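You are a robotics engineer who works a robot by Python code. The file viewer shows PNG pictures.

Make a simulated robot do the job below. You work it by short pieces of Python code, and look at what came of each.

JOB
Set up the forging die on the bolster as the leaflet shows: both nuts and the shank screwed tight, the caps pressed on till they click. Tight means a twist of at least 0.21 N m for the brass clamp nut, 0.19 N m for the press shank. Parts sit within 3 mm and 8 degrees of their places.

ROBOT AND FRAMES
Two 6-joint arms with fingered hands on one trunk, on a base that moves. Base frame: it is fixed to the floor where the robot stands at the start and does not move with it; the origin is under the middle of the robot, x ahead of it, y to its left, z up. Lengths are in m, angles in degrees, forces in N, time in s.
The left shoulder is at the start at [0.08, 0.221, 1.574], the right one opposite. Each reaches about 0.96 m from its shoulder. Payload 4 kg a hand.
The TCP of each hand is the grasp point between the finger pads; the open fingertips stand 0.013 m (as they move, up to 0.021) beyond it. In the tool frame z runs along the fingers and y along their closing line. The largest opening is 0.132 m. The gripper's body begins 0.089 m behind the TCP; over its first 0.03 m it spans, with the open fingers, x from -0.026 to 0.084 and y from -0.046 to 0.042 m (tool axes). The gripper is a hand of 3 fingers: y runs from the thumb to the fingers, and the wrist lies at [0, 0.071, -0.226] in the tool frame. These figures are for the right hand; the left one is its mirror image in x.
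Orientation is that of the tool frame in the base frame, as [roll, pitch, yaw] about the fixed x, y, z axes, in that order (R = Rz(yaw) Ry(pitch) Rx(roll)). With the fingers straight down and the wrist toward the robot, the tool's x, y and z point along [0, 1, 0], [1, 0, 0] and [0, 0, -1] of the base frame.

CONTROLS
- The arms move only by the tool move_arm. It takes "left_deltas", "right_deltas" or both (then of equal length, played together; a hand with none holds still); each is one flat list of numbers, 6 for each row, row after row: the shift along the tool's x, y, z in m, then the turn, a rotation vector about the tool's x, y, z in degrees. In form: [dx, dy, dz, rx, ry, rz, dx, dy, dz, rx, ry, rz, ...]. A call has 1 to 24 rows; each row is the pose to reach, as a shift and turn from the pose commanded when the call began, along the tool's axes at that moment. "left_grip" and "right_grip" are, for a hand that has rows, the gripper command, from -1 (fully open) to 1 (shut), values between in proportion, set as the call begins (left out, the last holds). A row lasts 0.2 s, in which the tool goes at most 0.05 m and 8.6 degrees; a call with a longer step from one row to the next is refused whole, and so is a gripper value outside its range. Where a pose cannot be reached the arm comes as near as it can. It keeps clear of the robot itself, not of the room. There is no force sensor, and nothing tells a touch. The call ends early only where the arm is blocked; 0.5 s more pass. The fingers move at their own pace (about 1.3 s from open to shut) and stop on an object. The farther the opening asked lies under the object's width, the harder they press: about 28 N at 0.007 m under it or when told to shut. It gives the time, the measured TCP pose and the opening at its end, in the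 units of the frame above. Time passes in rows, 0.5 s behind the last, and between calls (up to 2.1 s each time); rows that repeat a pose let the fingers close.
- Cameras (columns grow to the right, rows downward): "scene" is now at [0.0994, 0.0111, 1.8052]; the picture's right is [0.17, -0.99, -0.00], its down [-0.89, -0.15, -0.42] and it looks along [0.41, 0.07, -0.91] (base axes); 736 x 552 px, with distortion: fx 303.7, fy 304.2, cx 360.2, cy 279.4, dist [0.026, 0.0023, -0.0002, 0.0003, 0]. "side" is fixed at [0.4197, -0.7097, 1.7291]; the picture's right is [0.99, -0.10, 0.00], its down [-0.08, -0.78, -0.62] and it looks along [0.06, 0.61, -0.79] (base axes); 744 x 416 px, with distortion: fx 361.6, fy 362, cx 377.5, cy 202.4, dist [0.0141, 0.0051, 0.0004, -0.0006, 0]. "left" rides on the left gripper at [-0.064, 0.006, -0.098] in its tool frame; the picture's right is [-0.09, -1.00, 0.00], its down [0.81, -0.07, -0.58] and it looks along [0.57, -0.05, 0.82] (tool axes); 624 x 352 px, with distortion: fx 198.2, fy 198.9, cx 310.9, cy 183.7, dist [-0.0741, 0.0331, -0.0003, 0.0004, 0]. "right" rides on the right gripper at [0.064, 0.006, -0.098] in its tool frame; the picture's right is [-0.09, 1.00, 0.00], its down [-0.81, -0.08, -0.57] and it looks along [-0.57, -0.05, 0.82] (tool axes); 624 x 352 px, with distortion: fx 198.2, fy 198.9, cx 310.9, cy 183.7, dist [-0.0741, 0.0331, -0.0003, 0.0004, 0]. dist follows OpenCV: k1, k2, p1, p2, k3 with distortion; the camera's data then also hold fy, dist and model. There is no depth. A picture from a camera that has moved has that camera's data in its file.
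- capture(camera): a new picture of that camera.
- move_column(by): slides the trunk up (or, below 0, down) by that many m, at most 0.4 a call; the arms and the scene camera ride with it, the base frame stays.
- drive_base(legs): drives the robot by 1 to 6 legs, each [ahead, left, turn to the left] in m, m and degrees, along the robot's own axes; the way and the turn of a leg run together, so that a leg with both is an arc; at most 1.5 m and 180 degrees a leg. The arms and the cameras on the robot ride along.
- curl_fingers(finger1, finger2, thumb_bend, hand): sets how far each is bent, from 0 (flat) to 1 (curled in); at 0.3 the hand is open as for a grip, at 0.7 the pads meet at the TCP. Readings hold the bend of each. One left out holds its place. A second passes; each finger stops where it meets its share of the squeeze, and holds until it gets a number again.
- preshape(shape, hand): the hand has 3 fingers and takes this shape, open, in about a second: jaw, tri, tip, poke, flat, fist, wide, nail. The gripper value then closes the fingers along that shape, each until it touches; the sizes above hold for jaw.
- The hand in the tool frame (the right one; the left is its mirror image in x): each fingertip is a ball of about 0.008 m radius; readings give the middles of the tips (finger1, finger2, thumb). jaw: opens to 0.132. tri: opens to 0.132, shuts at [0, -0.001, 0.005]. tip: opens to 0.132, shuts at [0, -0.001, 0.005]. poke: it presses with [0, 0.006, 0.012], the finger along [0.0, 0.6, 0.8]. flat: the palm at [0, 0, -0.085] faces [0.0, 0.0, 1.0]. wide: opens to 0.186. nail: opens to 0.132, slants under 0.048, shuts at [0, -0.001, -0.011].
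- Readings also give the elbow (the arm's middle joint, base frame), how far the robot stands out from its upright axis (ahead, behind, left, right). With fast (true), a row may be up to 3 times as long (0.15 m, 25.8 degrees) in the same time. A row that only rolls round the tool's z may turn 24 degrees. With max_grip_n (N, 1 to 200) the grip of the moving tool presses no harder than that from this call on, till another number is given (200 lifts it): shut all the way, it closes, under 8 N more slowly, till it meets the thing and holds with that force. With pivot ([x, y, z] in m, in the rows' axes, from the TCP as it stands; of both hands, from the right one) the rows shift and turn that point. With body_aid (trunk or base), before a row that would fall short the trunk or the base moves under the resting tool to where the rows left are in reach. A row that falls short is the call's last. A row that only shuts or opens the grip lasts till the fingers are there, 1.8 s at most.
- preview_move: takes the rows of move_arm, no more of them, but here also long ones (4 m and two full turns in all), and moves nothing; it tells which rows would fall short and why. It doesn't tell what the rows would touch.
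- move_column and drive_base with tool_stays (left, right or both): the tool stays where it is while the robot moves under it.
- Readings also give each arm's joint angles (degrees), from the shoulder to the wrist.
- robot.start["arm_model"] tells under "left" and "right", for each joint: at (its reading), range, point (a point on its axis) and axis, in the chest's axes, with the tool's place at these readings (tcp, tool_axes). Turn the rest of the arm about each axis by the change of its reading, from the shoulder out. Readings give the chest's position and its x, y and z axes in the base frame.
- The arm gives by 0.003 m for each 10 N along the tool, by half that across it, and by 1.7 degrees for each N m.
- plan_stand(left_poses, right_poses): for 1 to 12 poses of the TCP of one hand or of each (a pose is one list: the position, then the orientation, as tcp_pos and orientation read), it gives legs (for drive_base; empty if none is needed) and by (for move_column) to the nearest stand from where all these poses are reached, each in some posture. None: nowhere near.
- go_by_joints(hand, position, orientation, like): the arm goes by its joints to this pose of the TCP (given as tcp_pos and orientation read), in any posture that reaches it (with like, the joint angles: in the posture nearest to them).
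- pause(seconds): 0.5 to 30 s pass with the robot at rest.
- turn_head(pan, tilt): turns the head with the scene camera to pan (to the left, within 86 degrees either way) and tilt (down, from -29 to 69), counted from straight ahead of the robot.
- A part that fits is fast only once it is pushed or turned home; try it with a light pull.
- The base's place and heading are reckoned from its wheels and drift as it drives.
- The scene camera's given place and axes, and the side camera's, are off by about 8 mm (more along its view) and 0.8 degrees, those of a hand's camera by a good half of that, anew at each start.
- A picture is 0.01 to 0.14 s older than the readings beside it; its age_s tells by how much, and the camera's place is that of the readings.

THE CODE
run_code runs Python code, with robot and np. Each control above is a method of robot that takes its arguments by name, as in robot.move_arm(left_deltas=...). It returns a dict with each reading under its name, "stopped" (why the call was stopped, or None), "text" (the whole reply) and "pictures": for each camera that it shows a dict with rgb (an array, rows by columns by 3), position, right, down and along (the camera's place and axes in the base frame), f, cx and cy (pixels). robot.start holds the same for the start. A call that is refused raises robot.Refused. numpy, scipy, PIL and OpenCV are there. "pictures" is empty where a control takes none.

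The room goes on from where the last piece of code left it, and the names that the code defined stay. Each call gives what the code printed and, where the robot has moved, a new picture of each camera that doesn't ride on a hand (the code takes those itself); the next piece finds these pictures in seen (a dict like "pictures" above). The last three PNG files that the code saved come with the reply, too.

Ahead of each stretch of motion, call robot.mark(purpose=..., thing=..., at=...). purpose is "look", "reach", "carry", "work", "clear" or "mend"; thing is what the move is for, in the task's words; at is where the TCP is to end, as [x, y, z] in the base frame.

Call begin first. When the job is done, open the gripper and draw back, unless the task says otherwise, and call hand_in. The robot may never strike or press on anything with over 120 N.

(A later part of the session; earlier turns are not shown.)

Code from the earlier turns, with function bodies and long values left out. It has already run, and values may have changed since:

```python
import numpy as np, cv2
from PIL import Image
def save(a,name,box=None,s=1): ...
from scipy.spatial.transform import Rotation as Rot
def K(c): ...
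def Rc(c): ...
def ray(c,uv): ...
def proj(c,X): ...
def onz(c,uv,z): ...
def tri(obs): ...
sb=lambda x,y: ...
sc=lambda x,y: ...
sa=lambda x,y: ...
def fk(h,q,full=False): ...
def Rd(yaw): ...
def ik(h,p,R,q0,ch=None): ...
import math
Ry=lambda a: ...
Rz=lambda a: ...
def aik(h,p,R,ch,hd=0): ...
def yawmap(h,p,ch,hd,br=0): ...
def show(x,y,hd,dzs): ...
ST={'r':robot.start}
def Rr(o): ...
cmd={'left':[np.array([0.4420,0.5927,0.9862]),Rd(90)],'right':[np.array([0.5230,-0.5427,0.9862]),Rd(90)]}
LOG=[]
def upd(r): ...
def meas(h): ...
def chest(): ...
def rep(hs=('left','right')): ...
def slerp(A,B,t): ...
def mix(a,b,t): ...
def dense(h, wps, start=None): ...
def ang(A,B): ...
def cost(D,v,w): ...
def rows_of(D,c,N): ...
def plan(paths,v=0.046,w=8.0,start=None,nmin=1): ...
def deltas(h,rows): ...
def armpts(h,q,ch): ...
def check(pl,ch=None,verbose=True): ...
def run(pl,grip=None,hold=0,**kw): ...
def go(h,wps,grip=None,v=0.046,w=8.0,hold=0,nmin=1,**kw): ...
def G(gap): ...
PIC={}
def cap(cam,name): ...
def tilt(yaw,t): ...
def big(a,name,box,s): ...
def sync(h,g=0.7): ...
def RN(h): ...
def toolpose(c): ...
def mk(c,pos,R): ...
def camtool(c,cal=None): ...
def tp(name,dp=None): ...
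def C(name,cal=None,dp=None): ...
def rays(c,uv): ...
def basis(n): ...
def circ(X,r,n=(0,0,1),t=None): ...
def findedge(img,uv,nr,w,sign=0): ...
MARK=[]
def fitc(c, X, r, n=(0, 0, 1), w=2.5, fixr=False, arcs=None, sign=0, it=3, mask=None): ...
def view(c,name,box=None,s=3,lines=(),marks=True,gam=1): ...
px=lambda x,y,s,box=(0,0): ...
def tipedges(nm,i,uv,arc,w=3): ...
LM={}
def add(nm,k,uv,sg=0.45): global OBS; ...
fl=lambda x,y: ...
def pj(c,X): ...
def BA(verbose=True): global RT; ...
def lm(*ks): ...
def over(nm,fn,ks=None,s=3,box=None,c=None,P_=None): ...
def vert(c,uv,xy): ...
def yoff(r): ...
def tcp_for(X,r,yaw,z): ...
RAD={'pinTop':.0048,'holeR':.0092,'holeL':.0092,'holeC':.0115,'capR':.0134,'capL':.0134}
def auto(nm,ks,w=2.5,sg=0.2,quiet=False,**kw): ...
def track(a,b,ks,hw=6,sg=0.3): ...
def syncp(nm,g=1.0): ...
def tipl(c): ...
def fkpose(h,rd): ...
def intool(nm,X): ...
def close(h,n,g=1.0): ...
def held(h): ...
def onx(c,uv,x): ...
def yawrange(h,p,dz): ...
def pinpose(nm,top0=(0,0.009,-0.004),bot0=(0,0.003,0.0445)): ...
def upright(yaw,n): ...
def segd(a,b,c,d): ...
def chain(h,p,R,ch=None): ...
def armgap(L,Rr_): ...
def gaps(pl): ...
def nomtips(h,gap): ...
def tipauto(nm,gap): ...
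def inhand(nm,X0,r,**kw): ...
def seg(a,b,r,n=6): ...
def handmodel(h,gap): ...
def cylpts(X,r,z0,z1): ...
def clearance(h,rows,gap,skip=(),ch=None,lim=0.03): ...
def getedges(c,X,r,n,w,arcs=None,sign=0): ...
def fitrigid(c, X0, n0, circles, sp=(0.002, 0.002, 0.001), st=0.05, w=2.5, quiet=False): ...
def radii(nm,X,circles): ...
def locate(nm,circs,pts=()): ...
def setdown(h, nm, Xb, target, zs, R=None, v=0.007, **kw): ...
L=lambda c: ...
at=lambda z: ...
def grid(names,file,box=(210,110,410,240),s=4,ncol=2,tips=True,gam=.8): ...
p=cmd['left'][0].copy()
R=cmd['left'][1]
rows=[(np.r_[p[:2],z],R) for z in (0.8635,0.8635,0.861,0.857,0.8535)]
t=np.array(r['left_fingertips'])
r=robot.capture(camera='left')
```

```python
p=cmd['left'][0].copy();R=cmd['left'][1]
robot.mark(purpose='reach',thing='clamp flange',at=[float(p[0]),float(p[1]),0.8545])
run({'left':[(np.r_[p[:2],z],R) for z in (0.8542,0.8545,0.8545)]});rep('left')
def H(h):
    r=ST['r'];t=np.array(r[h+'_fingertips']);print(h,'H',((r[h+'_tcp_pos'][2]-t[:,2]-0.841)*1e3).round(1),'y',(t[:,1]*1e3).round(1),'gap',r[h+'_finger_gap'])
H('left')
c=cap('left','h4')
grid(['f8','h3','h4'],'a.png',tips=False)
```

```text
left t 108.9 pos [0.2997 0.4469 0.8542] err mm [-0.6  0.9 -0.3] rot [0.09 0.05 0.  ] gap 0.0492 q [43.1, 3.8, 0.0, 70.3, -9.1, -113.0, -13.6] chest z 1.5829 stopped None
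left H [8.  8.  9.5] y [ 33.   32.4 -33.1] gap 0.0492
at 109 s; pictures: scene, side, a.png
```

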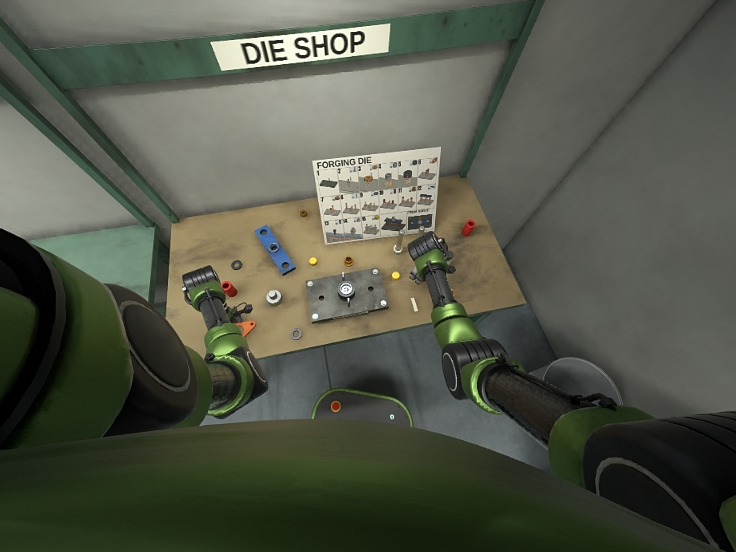

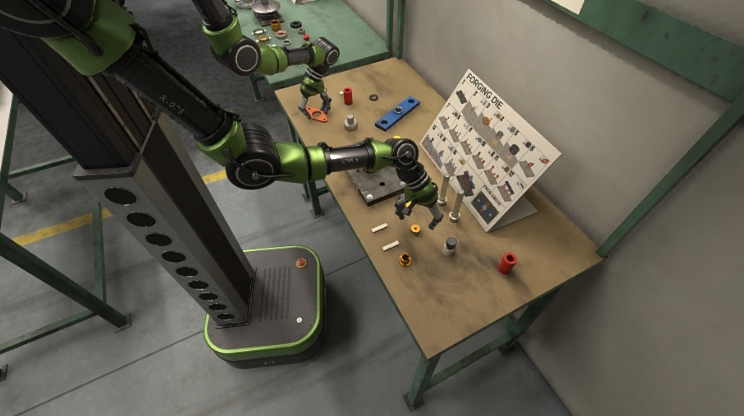

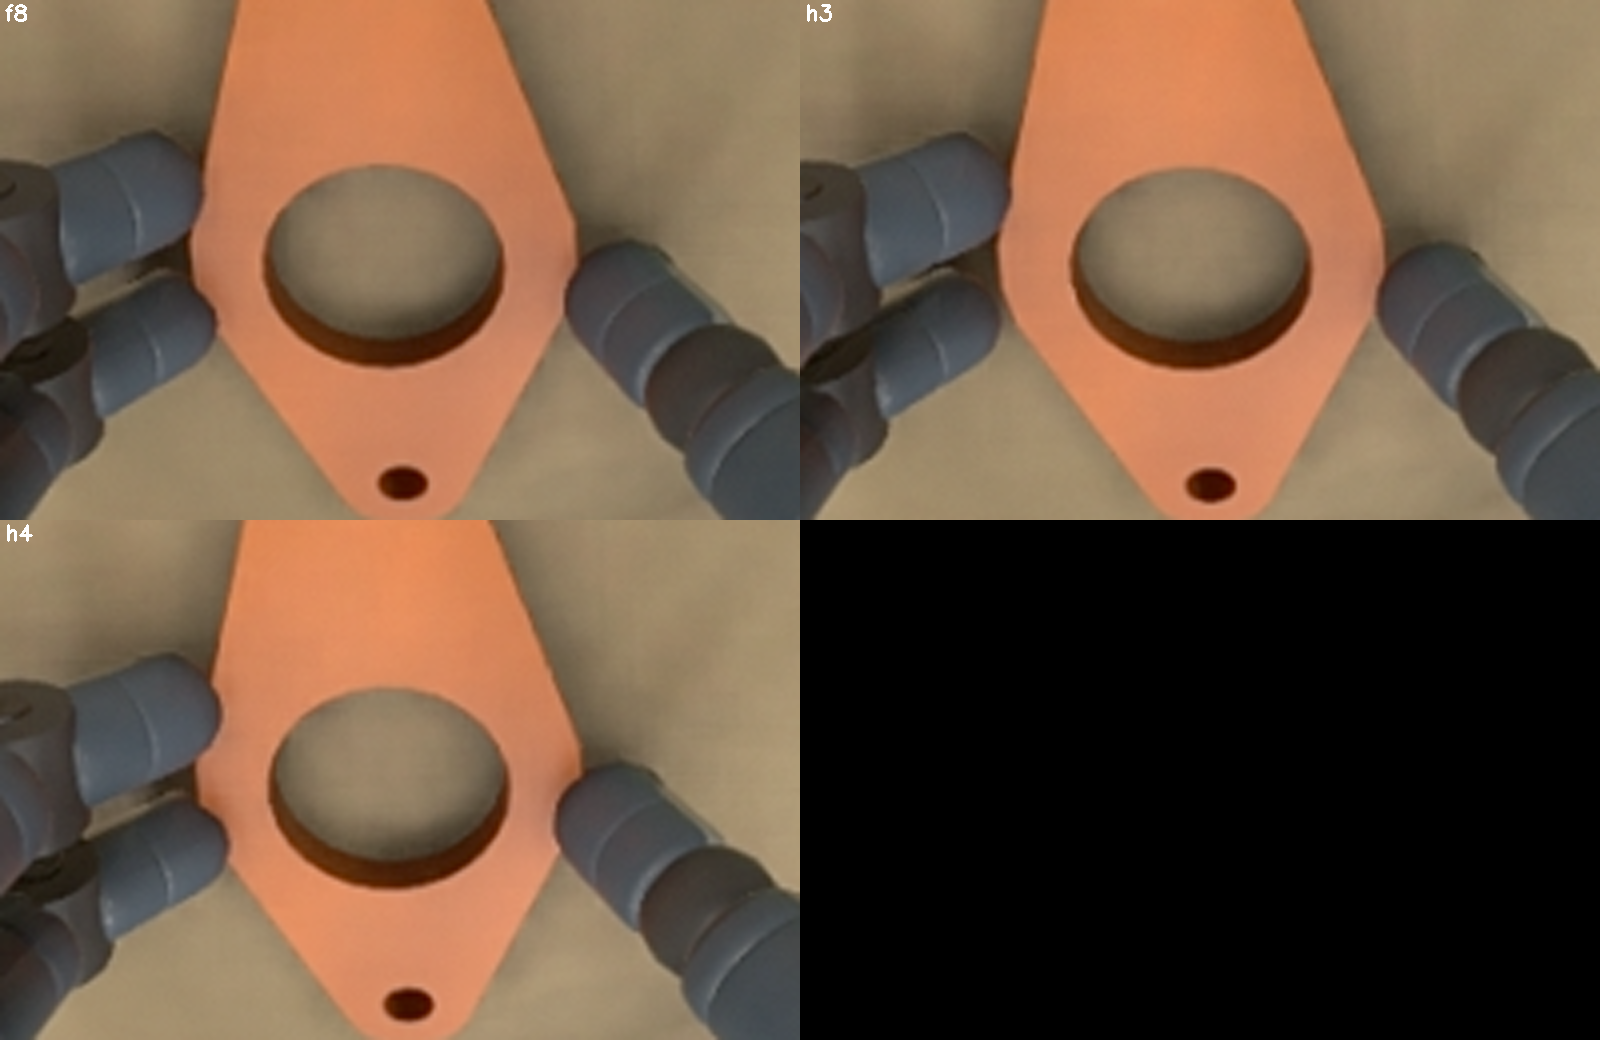

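```python
p=cmd['left'][0].copy();R=cmd['left'][1]
robot.mark(purpose='carry',thing='clamp flange',at=[float(p[0]),float(p[1]),0.863])
run({'left':[(np.r_[p[:2],z],R) for z in (0.8553,0.8565,0.858,0.8605,0.863)]});rep('left')
H('left')
c=cap('left','h5')
grid(['h4','h5'],'a.png',tips=False,box=(190,40,430,260))
```

```text
left t 110.5 pos [0.2989 0.4459 0.8615] err mm [-1.4 -0.1 -1.5] rot [0. 0. 0.] gap 0.04 q [43.1, 3.3, 0.0, 72.2, -9.2, -114.3, -13.9] chest z 1.5815 stopped None
left H [15.  15.6 17.3] y [ 27.5  27.7 -27.4] gap 0.04
at 110 s; pictures: scene, side, a.png
```

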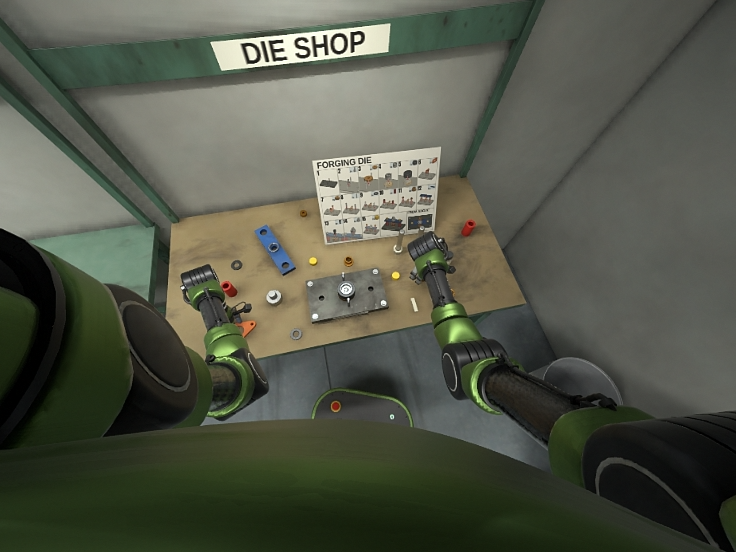

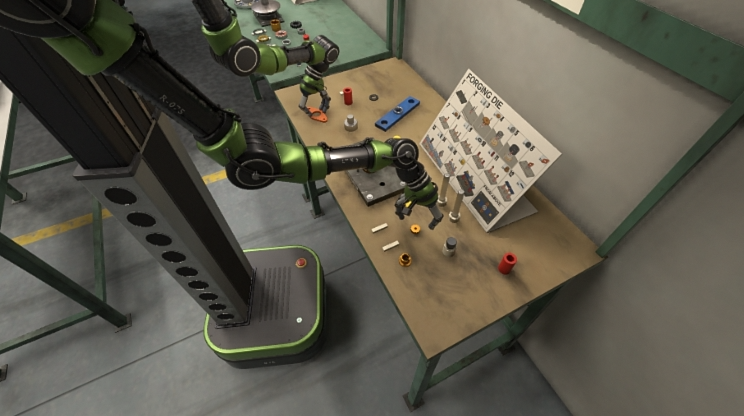

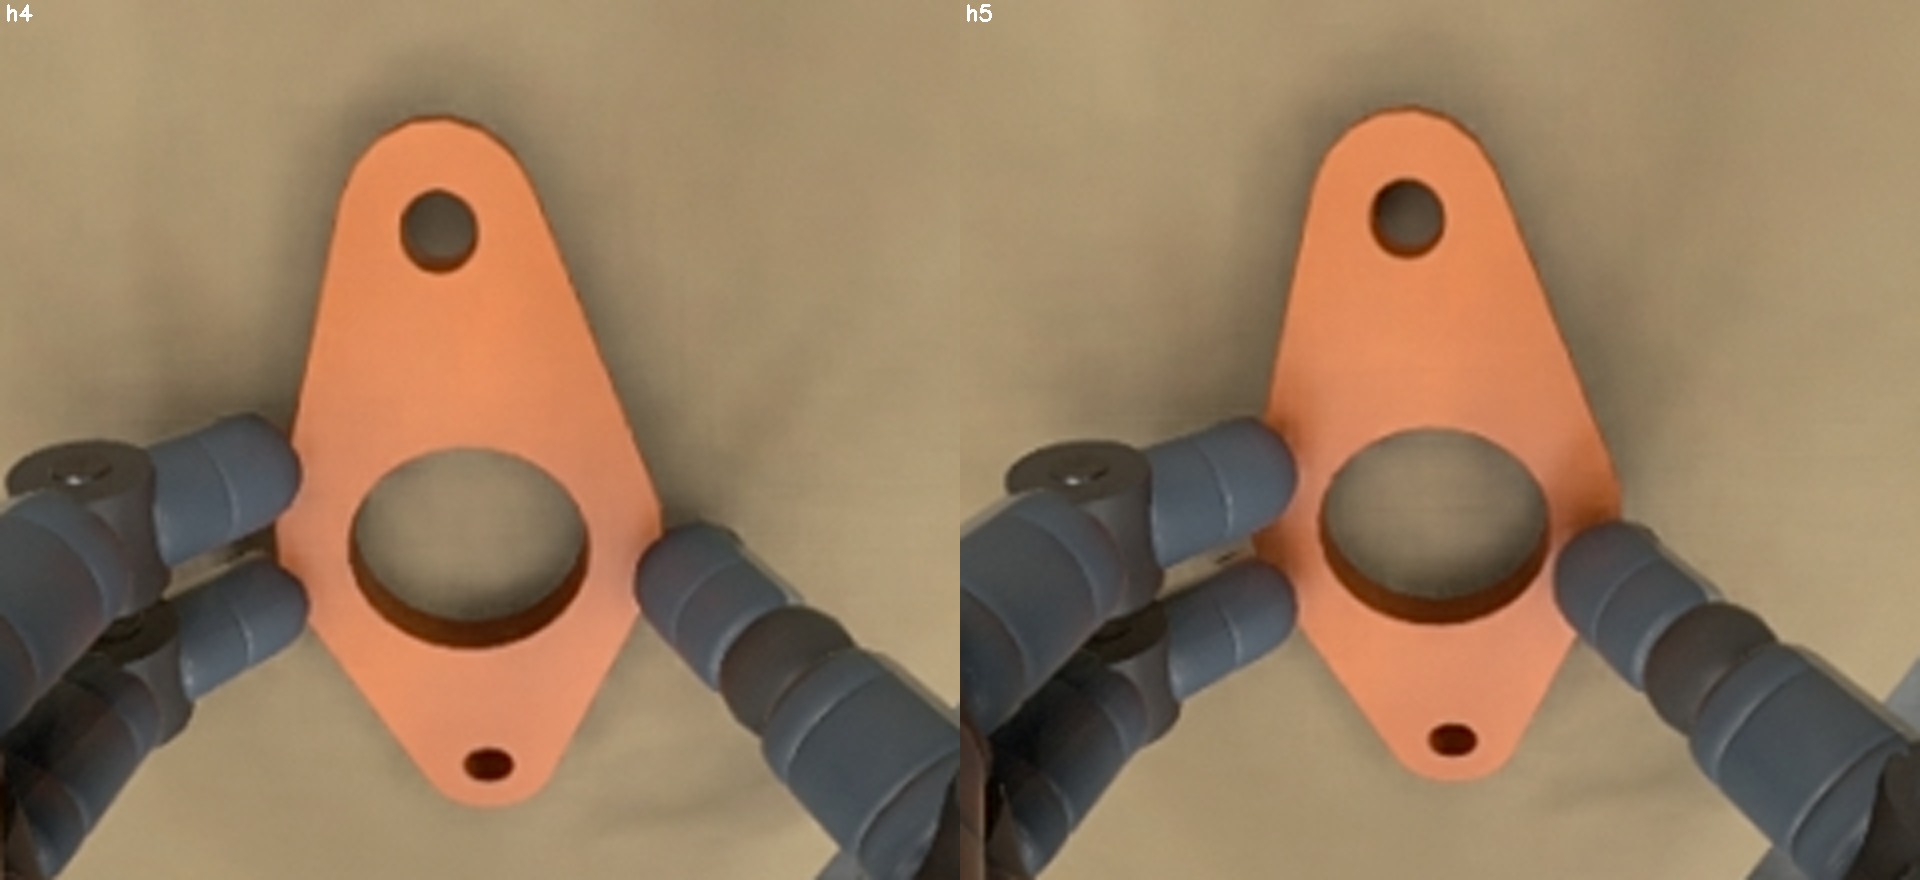

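```python
grid(['g7','g8','g9','g10','g11','g3'],'a.png',tips=False,box=(210,90,410,250),s=3,ncol=3)
grid(['d5','d6','d7','d8','d9','d2'],'b.png',tips=False,box=(210,90,410,250),s=3,ncol=3)
for nm in ['f2','f4','f5','f7','f8','f9','h1','h3','h4','h5']:
    c=C(nm);o=[]
    for k in ['fl1','flange','fl2']:
        f=fitc(c,LM[k],RAD[k],w=3.5);o.append(((f['X']-LM[k])*1e3)[:2].round(1).tolist()+[round(f['r']*1e3,2)])
    print(nm,o)
MARK.clear()
```

```text
f2 [[-0.0, -0.0, np.float64(4.71)], [0.0, -0.0, np.float64(18.12)], [-0.0, 0.1, np.float64(4.67)]]
f4 [[-0.9, -0.5, np.float64(4.68)], [-0.6, -0.9, np.float64(17.96)], [-0.4, -1.2, np.float64(4.58)]]
f5 [[-0.3, -1.1, np.float64(4.68)], [0.1, -1.4, np.float64(17.9)], [0.5, -1.6, np.float64(4.62)]]
f7 [[-1.3, -0.4, np.float64(4.67)], [-0.8, -0.5, np.float64(17.99)], [-0.6, -0.7, np.float64(4.63)]]
f8 [[-1.6, -0.2, np.float64(4.65)], [-1.1, -0.5, np.float64(17.93)], [-0.6, -0.8, np.float64(4.57)]]
f9 [[-2.2, -0.7, np.float64(4.65)], [-1.9, -1.1, np.float64(17.94)], [-1.6, -1.6, np.float64(4.56)]]
h1 [[-1.7, -0.9, np.float64(4.68)], [-1.5, -1.1, np.float64(18.01)], [-1.2, -1.4, np.float64(4.64)]]
h3 [[-1.7, -0.9, np.float64(4.69)], [-1.4, -1.1, np.float64(18.0)], [-1.3, -1.3, np.float64(4.63)]]
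h4 [[-1.8, -0.7, np.float64(4.68)], [-1.6, -1.0, np.float64(18.0)], [-1.3, -1.2, np.float64(4.57)]]
h5 [[-3.1, -2.0, np.float64(4.74)], [0.1, -0.6, np.float64(18.89)], [-3.3, -1.8, np.float64(4.63)]]
at 110 s; pictures: a.png, b.png
```

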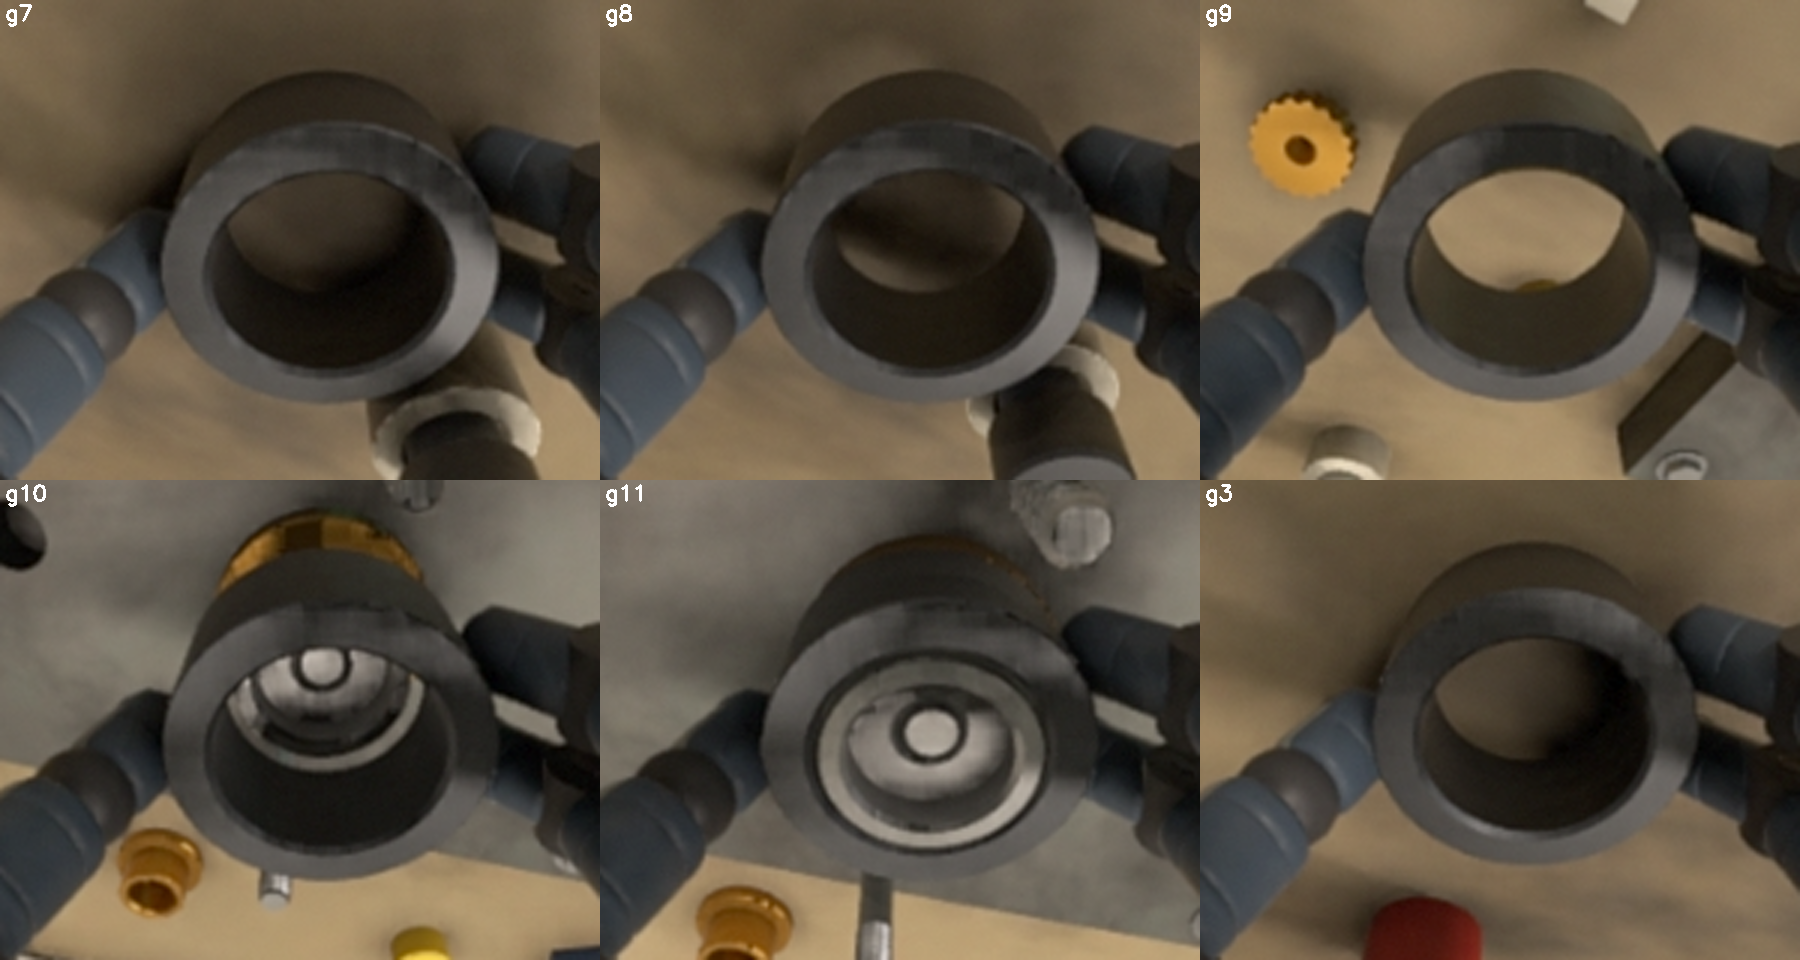

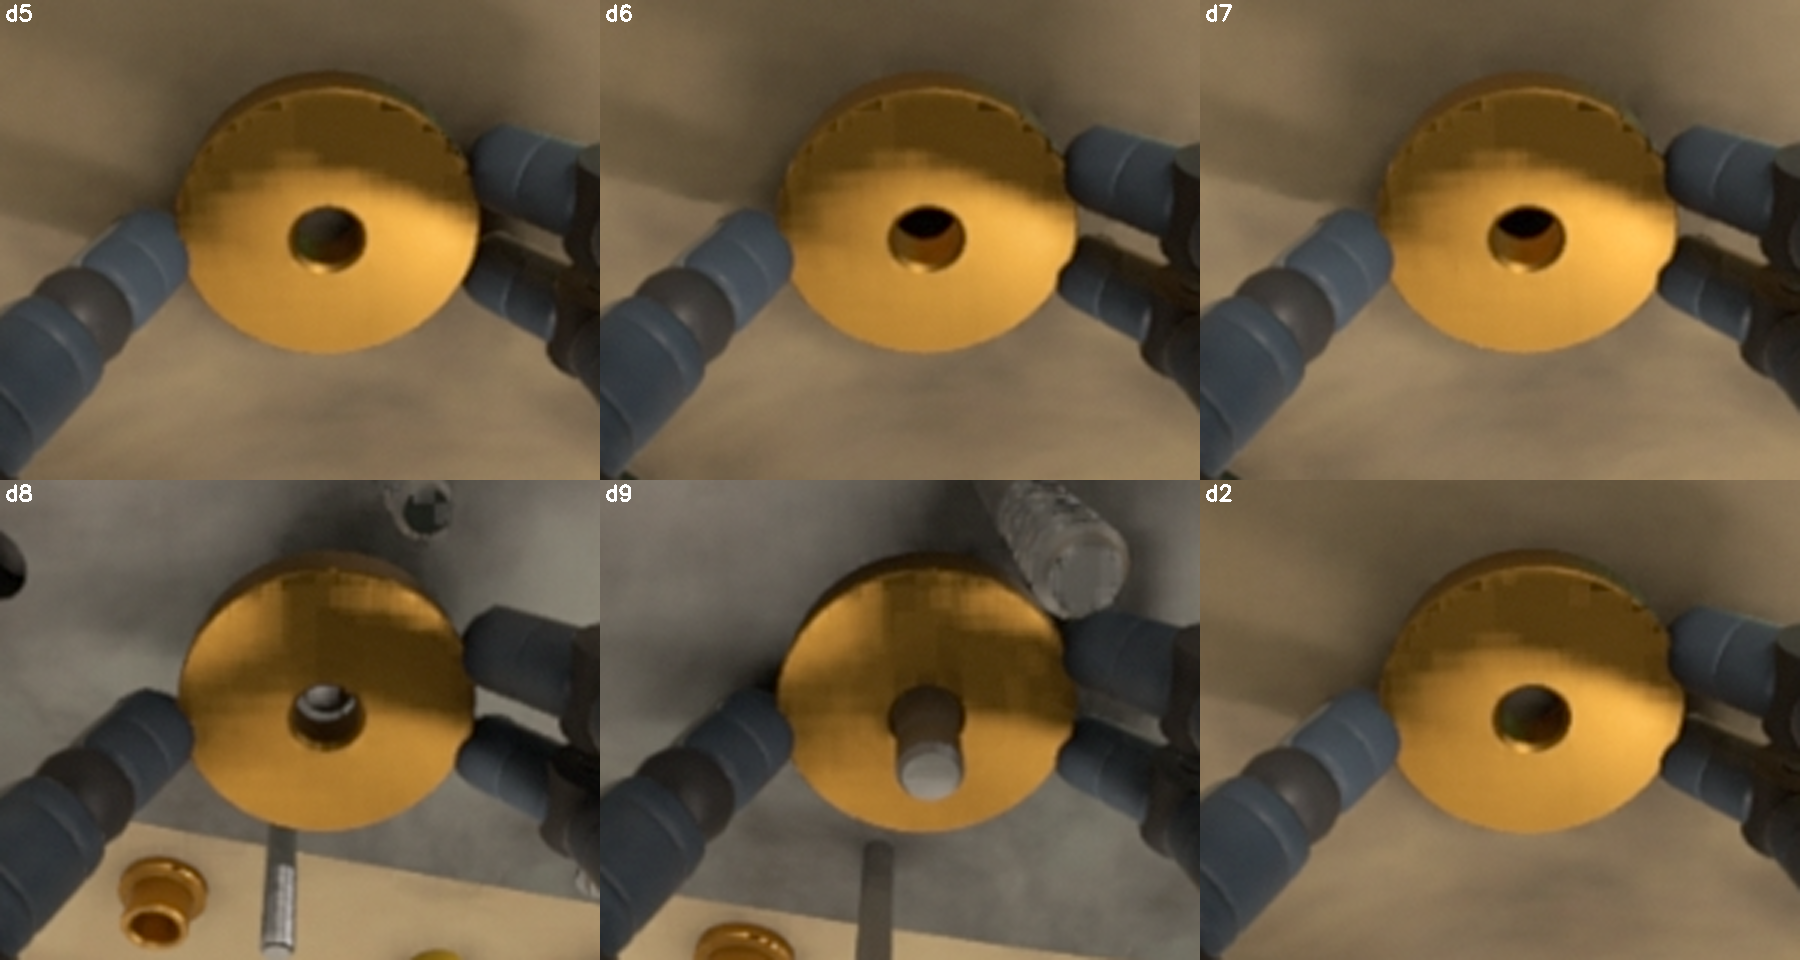

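```python
c=C('h5')
U=np.array([math.cos(math.radians(21)),math.sin(math.radians(21)),0]);V=np.array([-U[1],U[0],0])
def edgefit(nm,v0,v1,u0=0.347,z=0.8405,w=6):
    c=C(nm);P=np.array([U*u0+V*v+[0,0,z] for v in np.linspace(v0,v1,60)]);uv=proj(c,P);tg=proj(c,P+V*.001)-uv
    nr=np.c_[tg[:,1],-tg[:,0]];nr/=np.linalg.norm(nr,axis=1)[:,None]
    m=(uv[:,0]>8)&(uv[:,0]<615)&(uv[:,1]>8)&(uv[:,1]<343);uv,nr=uv[m],nr[m]
    e,ok,st=findedge(c['rgb'],uv,nr,w,0);Q=np.array([onz(c,x,z) for x in e[ok]]).reshape(-1,3)
    MARK.append((None,e[ok]));return Q@U,Q@V
print('flange u,v',LM['flange']@U,LM['flange']@V)
for nm in ['h5','h1','f2']:
    u,v=edgefit(nm,0.22,0.5);print(nm,np.c_[v,u][::4].round(4).tolist())
    if nm=='h5': view(C(nm),'a.png',s=2)
MARK.clear()
```

```text
flange u,v 0.4420043495633814 0.31026885085875
h5 [[0.2833, 0.3416], [0.3859, 0.3393], [0.4055, 0.339], [0.425, 0.3389], [0.4446, 0.3387], [0.4641, 0.3386], [0.4837, 0.3384], [0.5032, 0.3384]]
h1 [[0.293, 0.3416], [0.3124, 0.3414], [0.3333, 0.3483], [0.3755, 0.3409], [0.3951, 0.3405], [0.4146, 0.3403], [0.4341, 0.3402], [0.4537, 0.34], [0.4733, 0.3398], [0.4928, 0.3396]]
f2 [[0.2681, 0.3445], [0.3373, 0.3501], [0.3589, 0.3445], [0.3856, 0.3395], [0.4051, 0.3393], [0.4247, 0.339], [0.4442, 0.3389], [0.4638, 0.3386], [0.4835, 0.3383], [0.5032, 0.3381]]
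at 110 s; pictures: a.png
```

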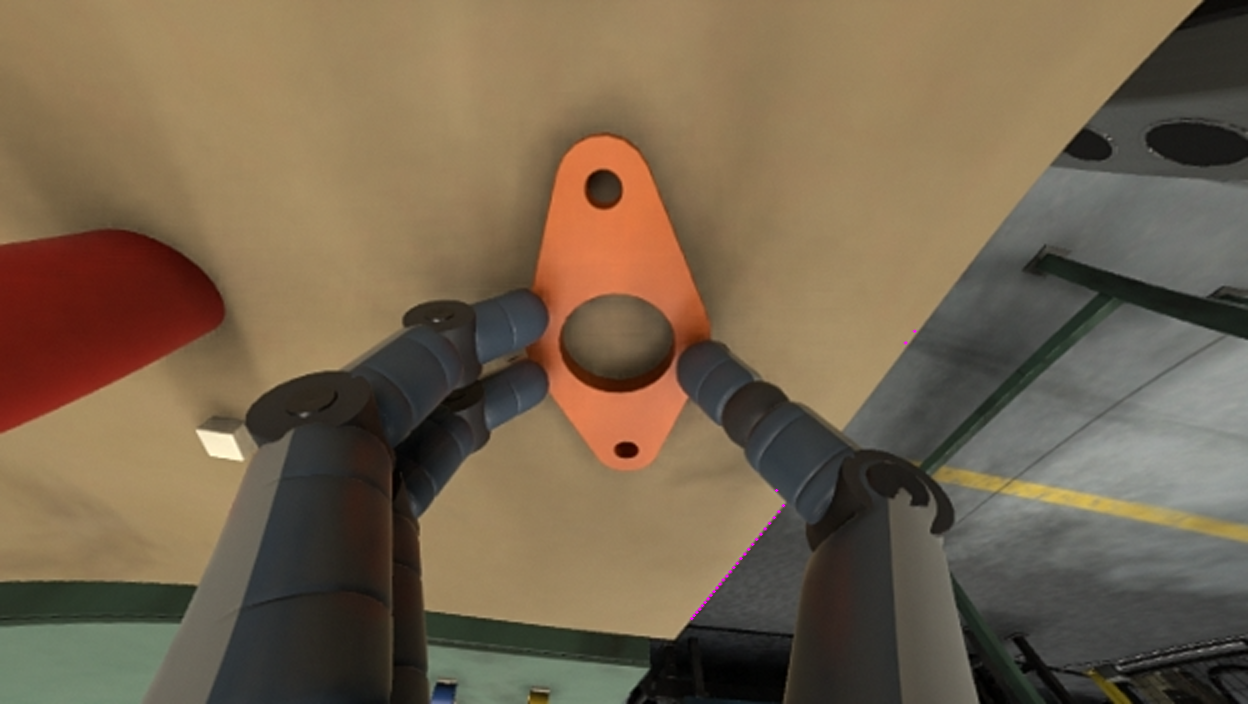

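```python
for nm in ['h5','h1']:
    u,v=edgefit(nm,0.22,0.5,u0=0.341,w=4);pf=np.polyfit(v[(abs(u-.341)<.003)],u[(abs(u-.341)<.003)],1);print(nm,pf,np.polyval(pf,0.31))
MARK.clear()
c=C('h5');F1=fitc(c,LM['fl1']+[-.003,-.002,0],.0046)['X'];F2=fitc(c,LM['fl2']+[-.003,-.002,0],.0046)['X'];MARK.clear()
Fc=(F1+F2)/2;d=F2-F1;print(Fc,math.degrees(math.atan2(d[1],d[0])),Fc@U,Fc@V,'tp',tp('h5')[0])
def Rroll(yaw,a): return Rd(yaw)@Rot.from_euler('x',a,degrees=True).as_matrix()
for a in(7,-7): print(a,(Rroll(102,a)@[0,-.035,0]).round(4))
ch=chest()
for name,p,R in [('edge102',U*0.364+V*0.31+[0,0,.854],Rd(102)),('edge111',U*0.364+V*0.31+[0,0,.854],Rd(111)),('edge102r',U*0.364+V*0.31+[0,0,.85],Rroll(102,-7)),('edge111r',U*0.364+V*0.31+[0,0,.85],Rroll(111,-7)),('edge90r',U*0.364+V*0.31+[0,0,.85],Rroll(90,-7)),('edge102r up',U*0.39+V*0.31+[0,0,.87],Rroll(102,-7)),('place12',np.array([.48,.124,.955]),Rroll(12,-7)),('place21',np.array([.48,.124,.955]),Rroll(21,-7)),('place21flat',np.array([.48,.124,.955]),Rroll(21,0)),('place12flat',np.array([.48,.124,.955]),Rroll(12,0))]:
    o=aik('left',p,R,ch);print(name,[(x[0].round(0).tolist(),round(x[1],1)) for x in o[:2]])
print(robot.start['arm_model']['left'] if False else '')
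```

```text
h5 [-0.0092  0.3429] 0.34004274755108826
h1 [-0.0098  0.3445] 0.34141679599130464
[0.2982 0.4462 0.8488] 129.2182900281606 0.43831448991557864 0.30970889667411594 tp [0.2987 0.4456 0.8619]
7 [-0.034  -0.0072  0.0043]
-7 [-0.034  -0.0072 -0.0043]
edge102 [([44.0, -8.0, 0.0, 83.0, -21.0, -109.0, -33.0], np.float64(5.9)), ([44.0, -8.0, 0.0, 83.0, 159.0, 109.0, 147.0], np.float64(5.2))]
edge111 [([46.0, -7.0, 0.0, 82.0, -17.0, -111.0, -26.0], np.float64(3.6)), ([46.0, -7.0, 0.0, 82.0, 163.0, 111.0, 154.0], np.float64(0.9))]
edge102r [([47.0, -12.0, 0.0, 87.0, -19.0, -102.0, -35.0], np.float64(12.5)), ([47.0, -12.0, 0.0, 87.0, 161.0, 102.0, 145.0], np.float64(2.7))]
edge111r [([48.0, -11.0, 0.0, 86.0, -15.0, -105.0, -27.0], np.float64(10.3)), ([48.0, -11.0, 0.0, 86.0, 165.0, 105.0, 153.0], np.float64(-1.0))]
edge90r [([46.0, -13.0, 0.0, 88.0, -23.0, -99.0, -44.0], np.float64(16.3)), ([46.0, -13.0, 0.0, 88.0, 157.0, 99.0, 136.0], np.float64(7.3))]
edge102r up [([45.0, -9.0, 0.0, 88.0, -18.0, -107.0, -34.0], np.float64(8.3)), ([45.0, -9.0, 0.0, 88.0, 162.0, 107.0, 146.0], np.float64(2.1))]
place12 [([-19.0, 8.0, 0.0, 83.0, -30.0, -108.0, -64.0], np.float64(7.5)), ([-19.0, 8.0, 0.0, 83.0, 150.0, 108.0, 116.0], np.float64(7.5))]
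place21 [([-18.0, 9.0, 0.0, 82.0, -27.0, -111.0, -56.0], np.float64(3.7)), ([-18.0, 9.0, 0.0, 82.0, 153.0, 111.0, 124.0], np.float64(3.7))]
place21flat [([-21.0, 12.0, 0.0, 77.0, -32.0, -115.0, -55.0], np.float64(0.2)), ([-21.0, 12.0, 0.0, 77.0, 148.0, 115.0, 125.0], np.float64(0.2))]
place12flat [([-22.0, 11.0, 0.0, 79.0, -35.0, -111.0, -63.0], np.float64(4.3)), ([-22.0, 11.0, 0.0, 79.0, 145.0, 111.0, 117.0], np.float64(4.3))]
at 110 s; pictures: none, as the robot has not moved
```

```python
R=Rd(120);yv=R[:,1];p0=cmd['left'][0].copy()+np.r_[(Fc-tp('h5')[0])[:2],0]-yv*0.0003
p1=p0-yv*0.080;p1[2]=0.8552
pl=plan({'left':[(np.r_[p0[:2],0.8635],R,0,0.1),(np.r_[p0[:2],0.8552],R,0.002,0.35),(p1,R)]},v=0.013)
pl={'left':[(np.r_[p0[:2],0.8635],R)]+pl['left']}
print(check(pl));print(np.array([x[0] for x in pl['left']]).round(4))
```

```text
left 11 rows; margins [0, 0, 1, 2, 1, 1, 1, 1, 1, 1, 1] max jump 2 end q [  46.   -8.    0.   83.  -11. -114.  -17.] elbow z min 1.205
True
[[0.2995 0.4465 0.8635]
 [0.2998 0.4463 0.8633]
 [0.2995 0.4465 0.8604]
 [0.299  0.4462 0.8557]
 [0.2886 0.4402 0.8552]
 [0.2779 0.434  0.8552]
 [0.2672 0.4278 0.8552]
 [0.2565 0.4216 0.8552]
 [0.2458 0.4154 0.8552]
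 [0.2351 0.4093 0.8552]
 [0.2302 0.4065 0.8552]]
at 110 s; pictures: none, as the robot has not moved
```

```python
rows=[(np.r_[p0[:2],z],R) for z in (0.8633,0.862,0.858,0.8550)]+[(np.r_[(p0-yv*s)[:2],0.8550],R) for s in (.002,.009,.021,.035,.049,.062,.073,.080)]
robot.mark(purpose='mend',thing='clamp flange',at=[float(x) for x in rows[-1][0]])
run({'left':rows},{'left':G(0.061)},max_grip_n=14);rep('left');H('left')
c=cap('left','h6');view(c,'a.png',s=2)
```

```text
left t 114.1 pos [0.2297 0.4075 0.8539] err mm [-0.5  1.  -1.1] rot [ 0.15 -0.26  0.  ] gap 0.0606 q [46.7, -8.5, 0.0, 83.5, -11.5, -113.0, -17.5] chest z 1.5815 stopped None
left H [8.3 8.  8.9] y [ 36.7  39.5 -40.3] gap 0.0606
at 114 s; pictures: scene, side, a.png
```

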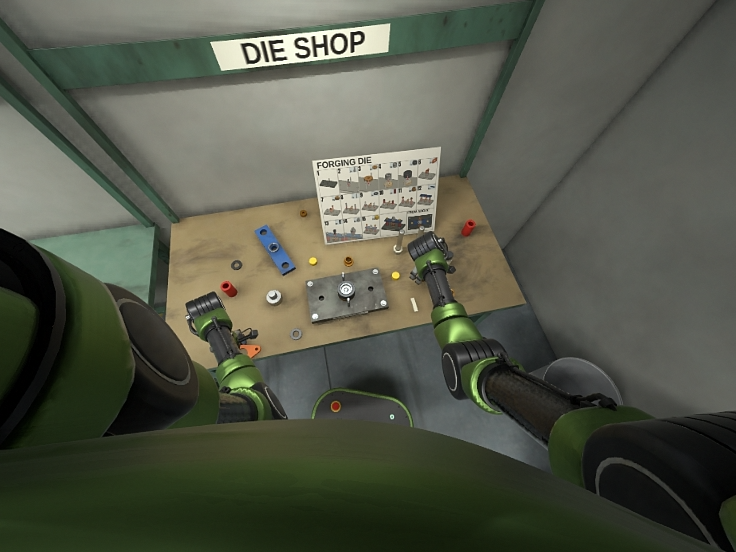

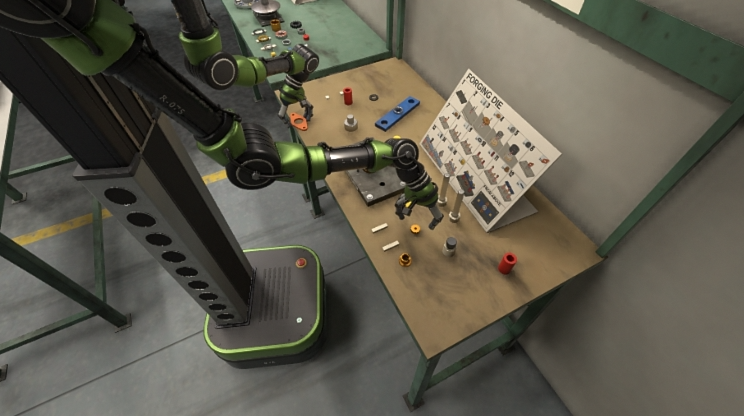

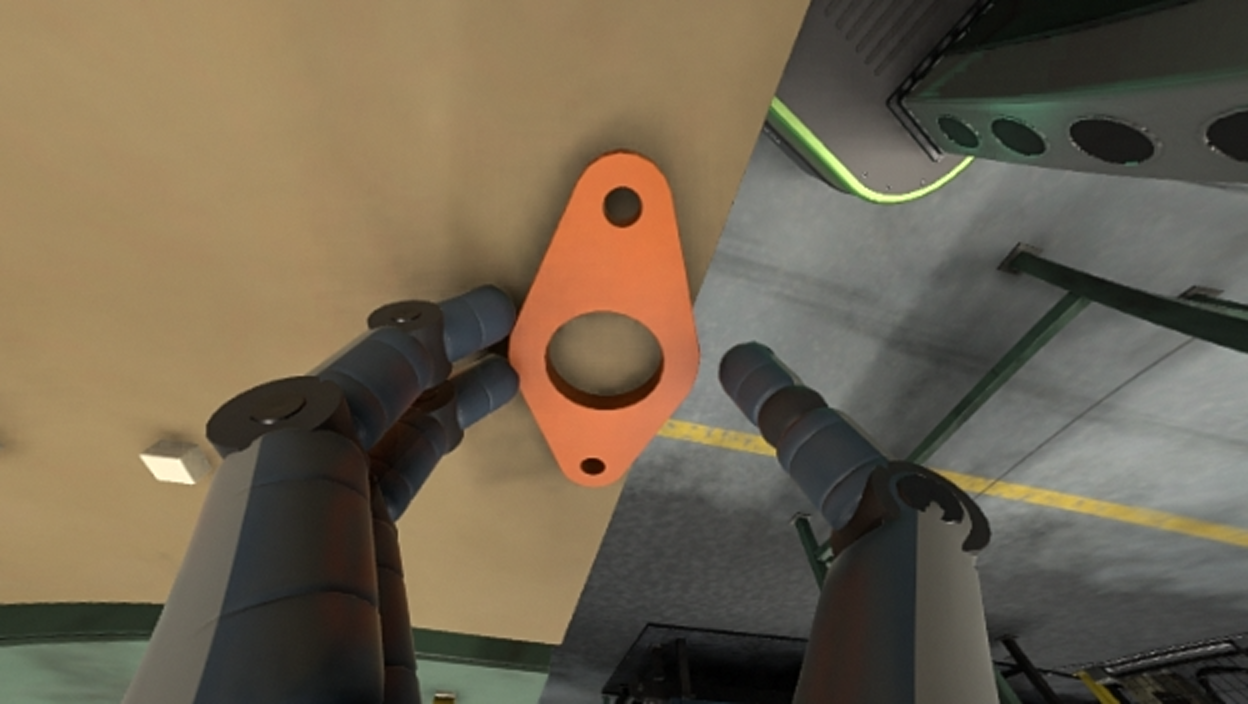

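```python
c=C('h6');zt=0.8488
F1=fitc(c,onz(c,px(622,206,2),zt),.0046)['X'];F2=fitc(c,onz(c,px(593,466,2),zt),.0046)['X'];F0=fitc(c,(F1+F2)/2,.018)
Fc=F0['X'];d=F2-F1;Fa=math.degrees(math.atan2(d[1],d[0]));print(F1,F2,Fc,F0['r'],np.linalg.norm(d),Fa,'u,v',Fc@U,Fc@V)
p,Rm=tp('h6');print('in tool',Rm.T@(Fc-p))
u,v=edgefit('h6',0.25,0.5,u0=0.341,w=4);print(np.c_[v,u][::4].round(4).tolist())
view(c,'a.png',(200,50,420,270),4)
```

```text
[0.2524 0.3714 0.8488] [0.2087 0.452  0.8488] [0.2306 0.4116 0.8488] 0.018003245231074168 0.09172393481293502 118.48176505151821 u,v 0.36277133898709585 0.3016124486571565
in tool [0.003  0.0035 0.0062]
[[0.25, 0.3409], [0.267, 0.341], [0.2842, 0.3392], [0.3131, 0.3432], [0.3477, 0.34], [0.3646, 0.3404], [0.3816, 0.3403], [0.3986, 0.3403], [0.4157, 0.3399], [0.4327, 0.34], [0.4498, 0.3397], [0.4667, 0.3399], [0.4838, 0.3396], [0.5011, 0.3391]]
at 114 s; pictures: a.png
```

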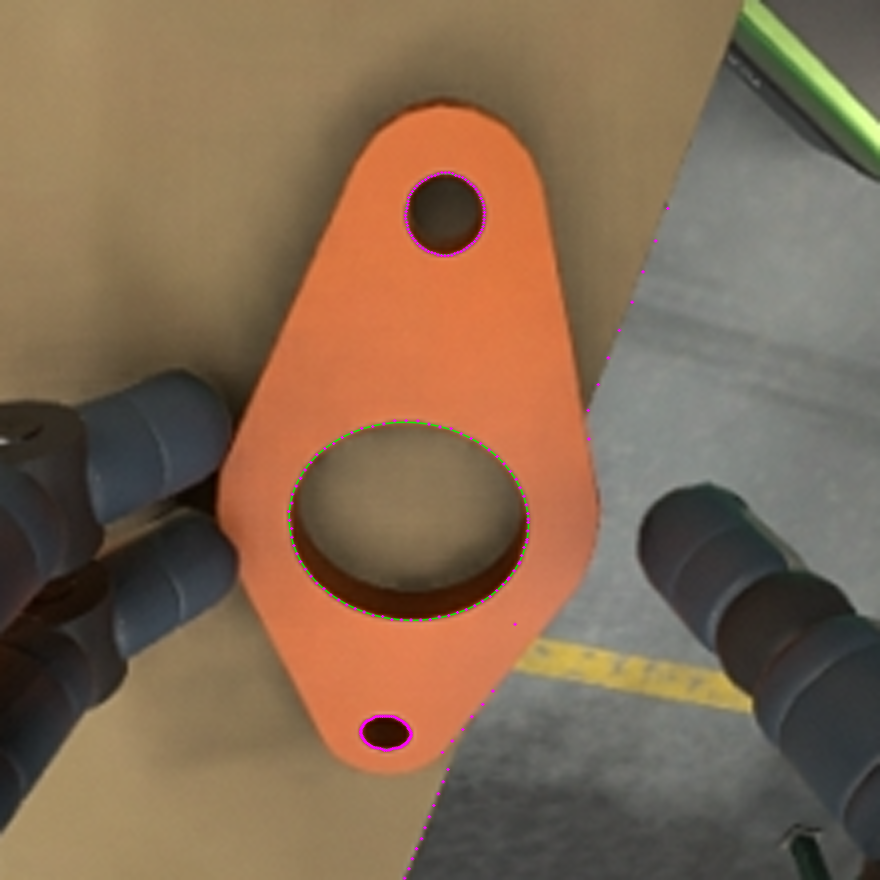

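```python
R=Rroll(118.5,-8);off=cmd['left'][0]-tp('h6')[0]
pg=np.r_[(Fc-R@[0,-0.0003,0.0045]+off)[:2],0.8498]
robot.mark(purpose='reach',thing='clamp flange',at=[float(x) for x in pg])
go('left',[(pg,R)],v=0.004,w=4.5,nmin=2)
run({'left':[(pg,R)]},{'left':1.0},max_grip_n=14);H('left')
run({'left':[(pg+[0,0,.0004],R)]*2});rep('left')
def HW(h):
    r=ST['r'];t=np.array(r[h+'_fingertips']);Rr=Rot.from_euler('xyz',r[h+'_orientation'],degrees=True).as_matrix();W=np.array(r[h+'_tcp_pos'])+t@Rr.T
    print(h,'tips above bench',((W[:,2]-0.841)*1e3).round(1),'y',(t[:,1]*1e3).round(1),'gap',r[h+'_finger_gap'])
HW('left')
c=cap('left','h7');grid(['h6','h7'],'a.png',tips=False,box=(190,40,430,260))
```

```text
left t 115.5 pos [0.2305 0.4111 0.8507] err mm [-1.   0.4  0.9] rot [-0.14  0.26 -0.1 ] gap 0.0611 q [48.7, -12.3, 0.0, 87.3, -11.0, -105.1, -20.2] chest z 1.5815 stopped None
left H [2.7 3.7 5.2] y [ 34.3  34.1 -37.8] gap 0.0547
left t 118.2 pos [0.2313 0.4125 0.8497] err mm [-0.2  1.8 -0.5] rot [ 0.18 -0.13 -0.  ] gap 0.0504 q [48.8, -12.4, 0.0, 87.5, -10.9, -105.0, -20.3] chest z 1.5837 stopped None
left tips above bench [ 8.5  8.1 -0.2] y [ 32.7  32.1 -36. ] gap 0.0504
at 118 s; pictures: scene, side, a.png
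```

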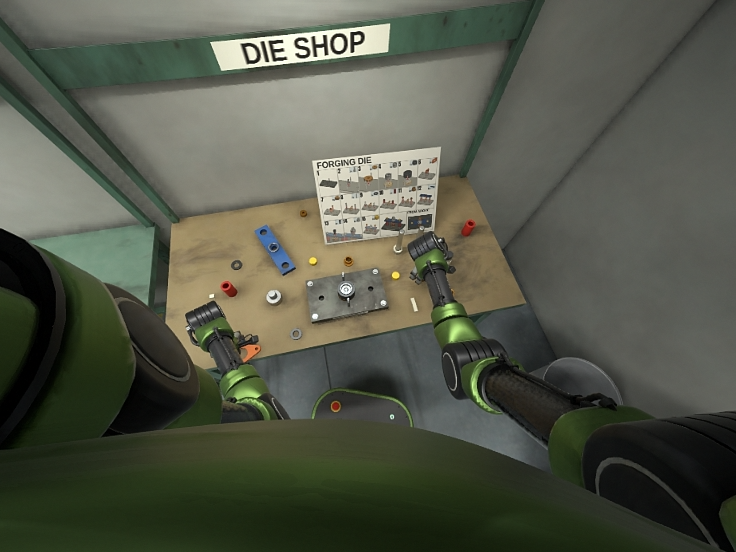

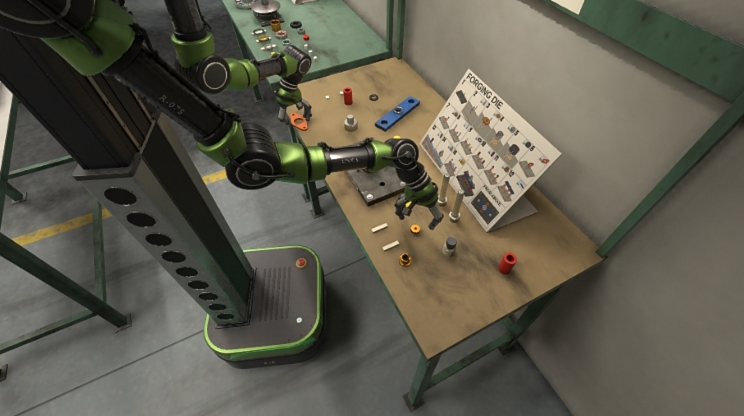

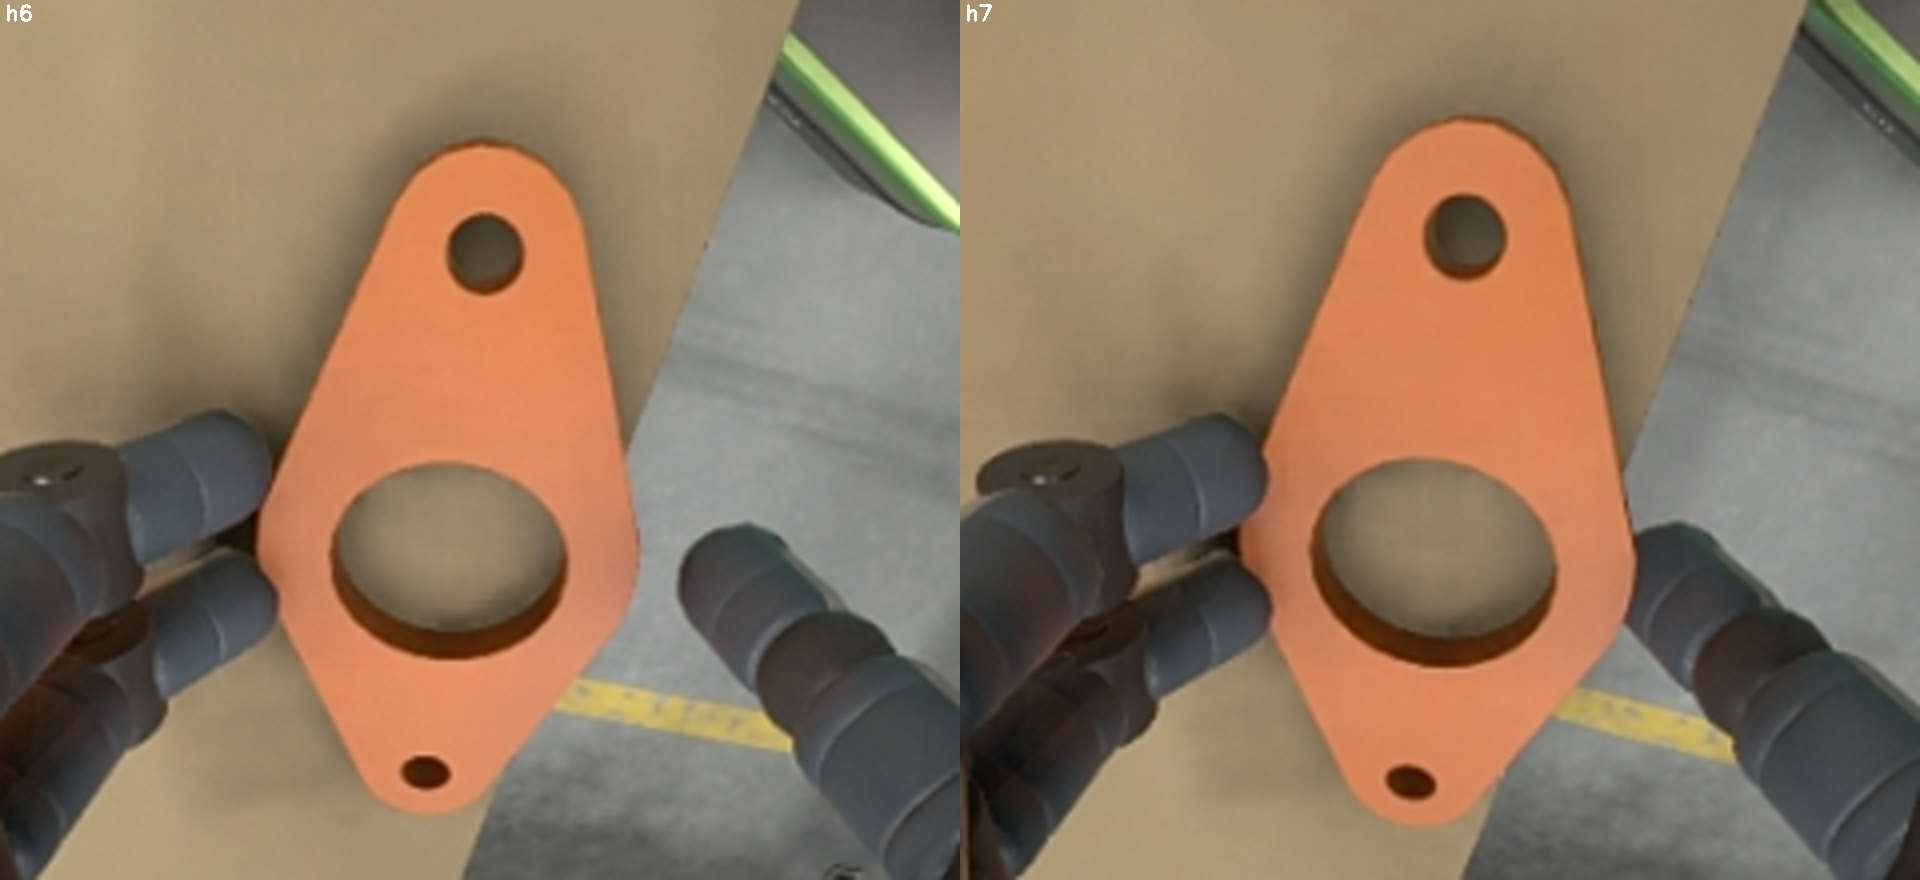

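```python
p=cmd['left'][0].copy();R=cmd['left'][1]
robot.mark(purpose='carry',thing='clamp flange',at=[float(x) for x in p+[0,0,.013]])
run({'left':[(p+[0,0,z],R) for z in (0.001,0.003,0.006,0.010,0.013)]});rep('left');HW('left')
c=cap('left','h8');grid(['h7','h8'],'a.png',tips=False,box=(190,40,430,260))
```

```text
left t 119.7 pos [0.2314 0.4129 0.8615] err mm [-0.1  2.2 -1.7] rot [ 0.14 -0.04 -0.  ] gap 0.0501 q [48.7, -13.0, 0.0, 90.2, -11.1, -107.1, -20.7] chest z 1.5837 stopped None
left tips above bench [20.  19.8 11.7] y [ 31.6  32.1 -36. ] gap 0.0501
at 120 s; pictures: scene, side, a.png
```

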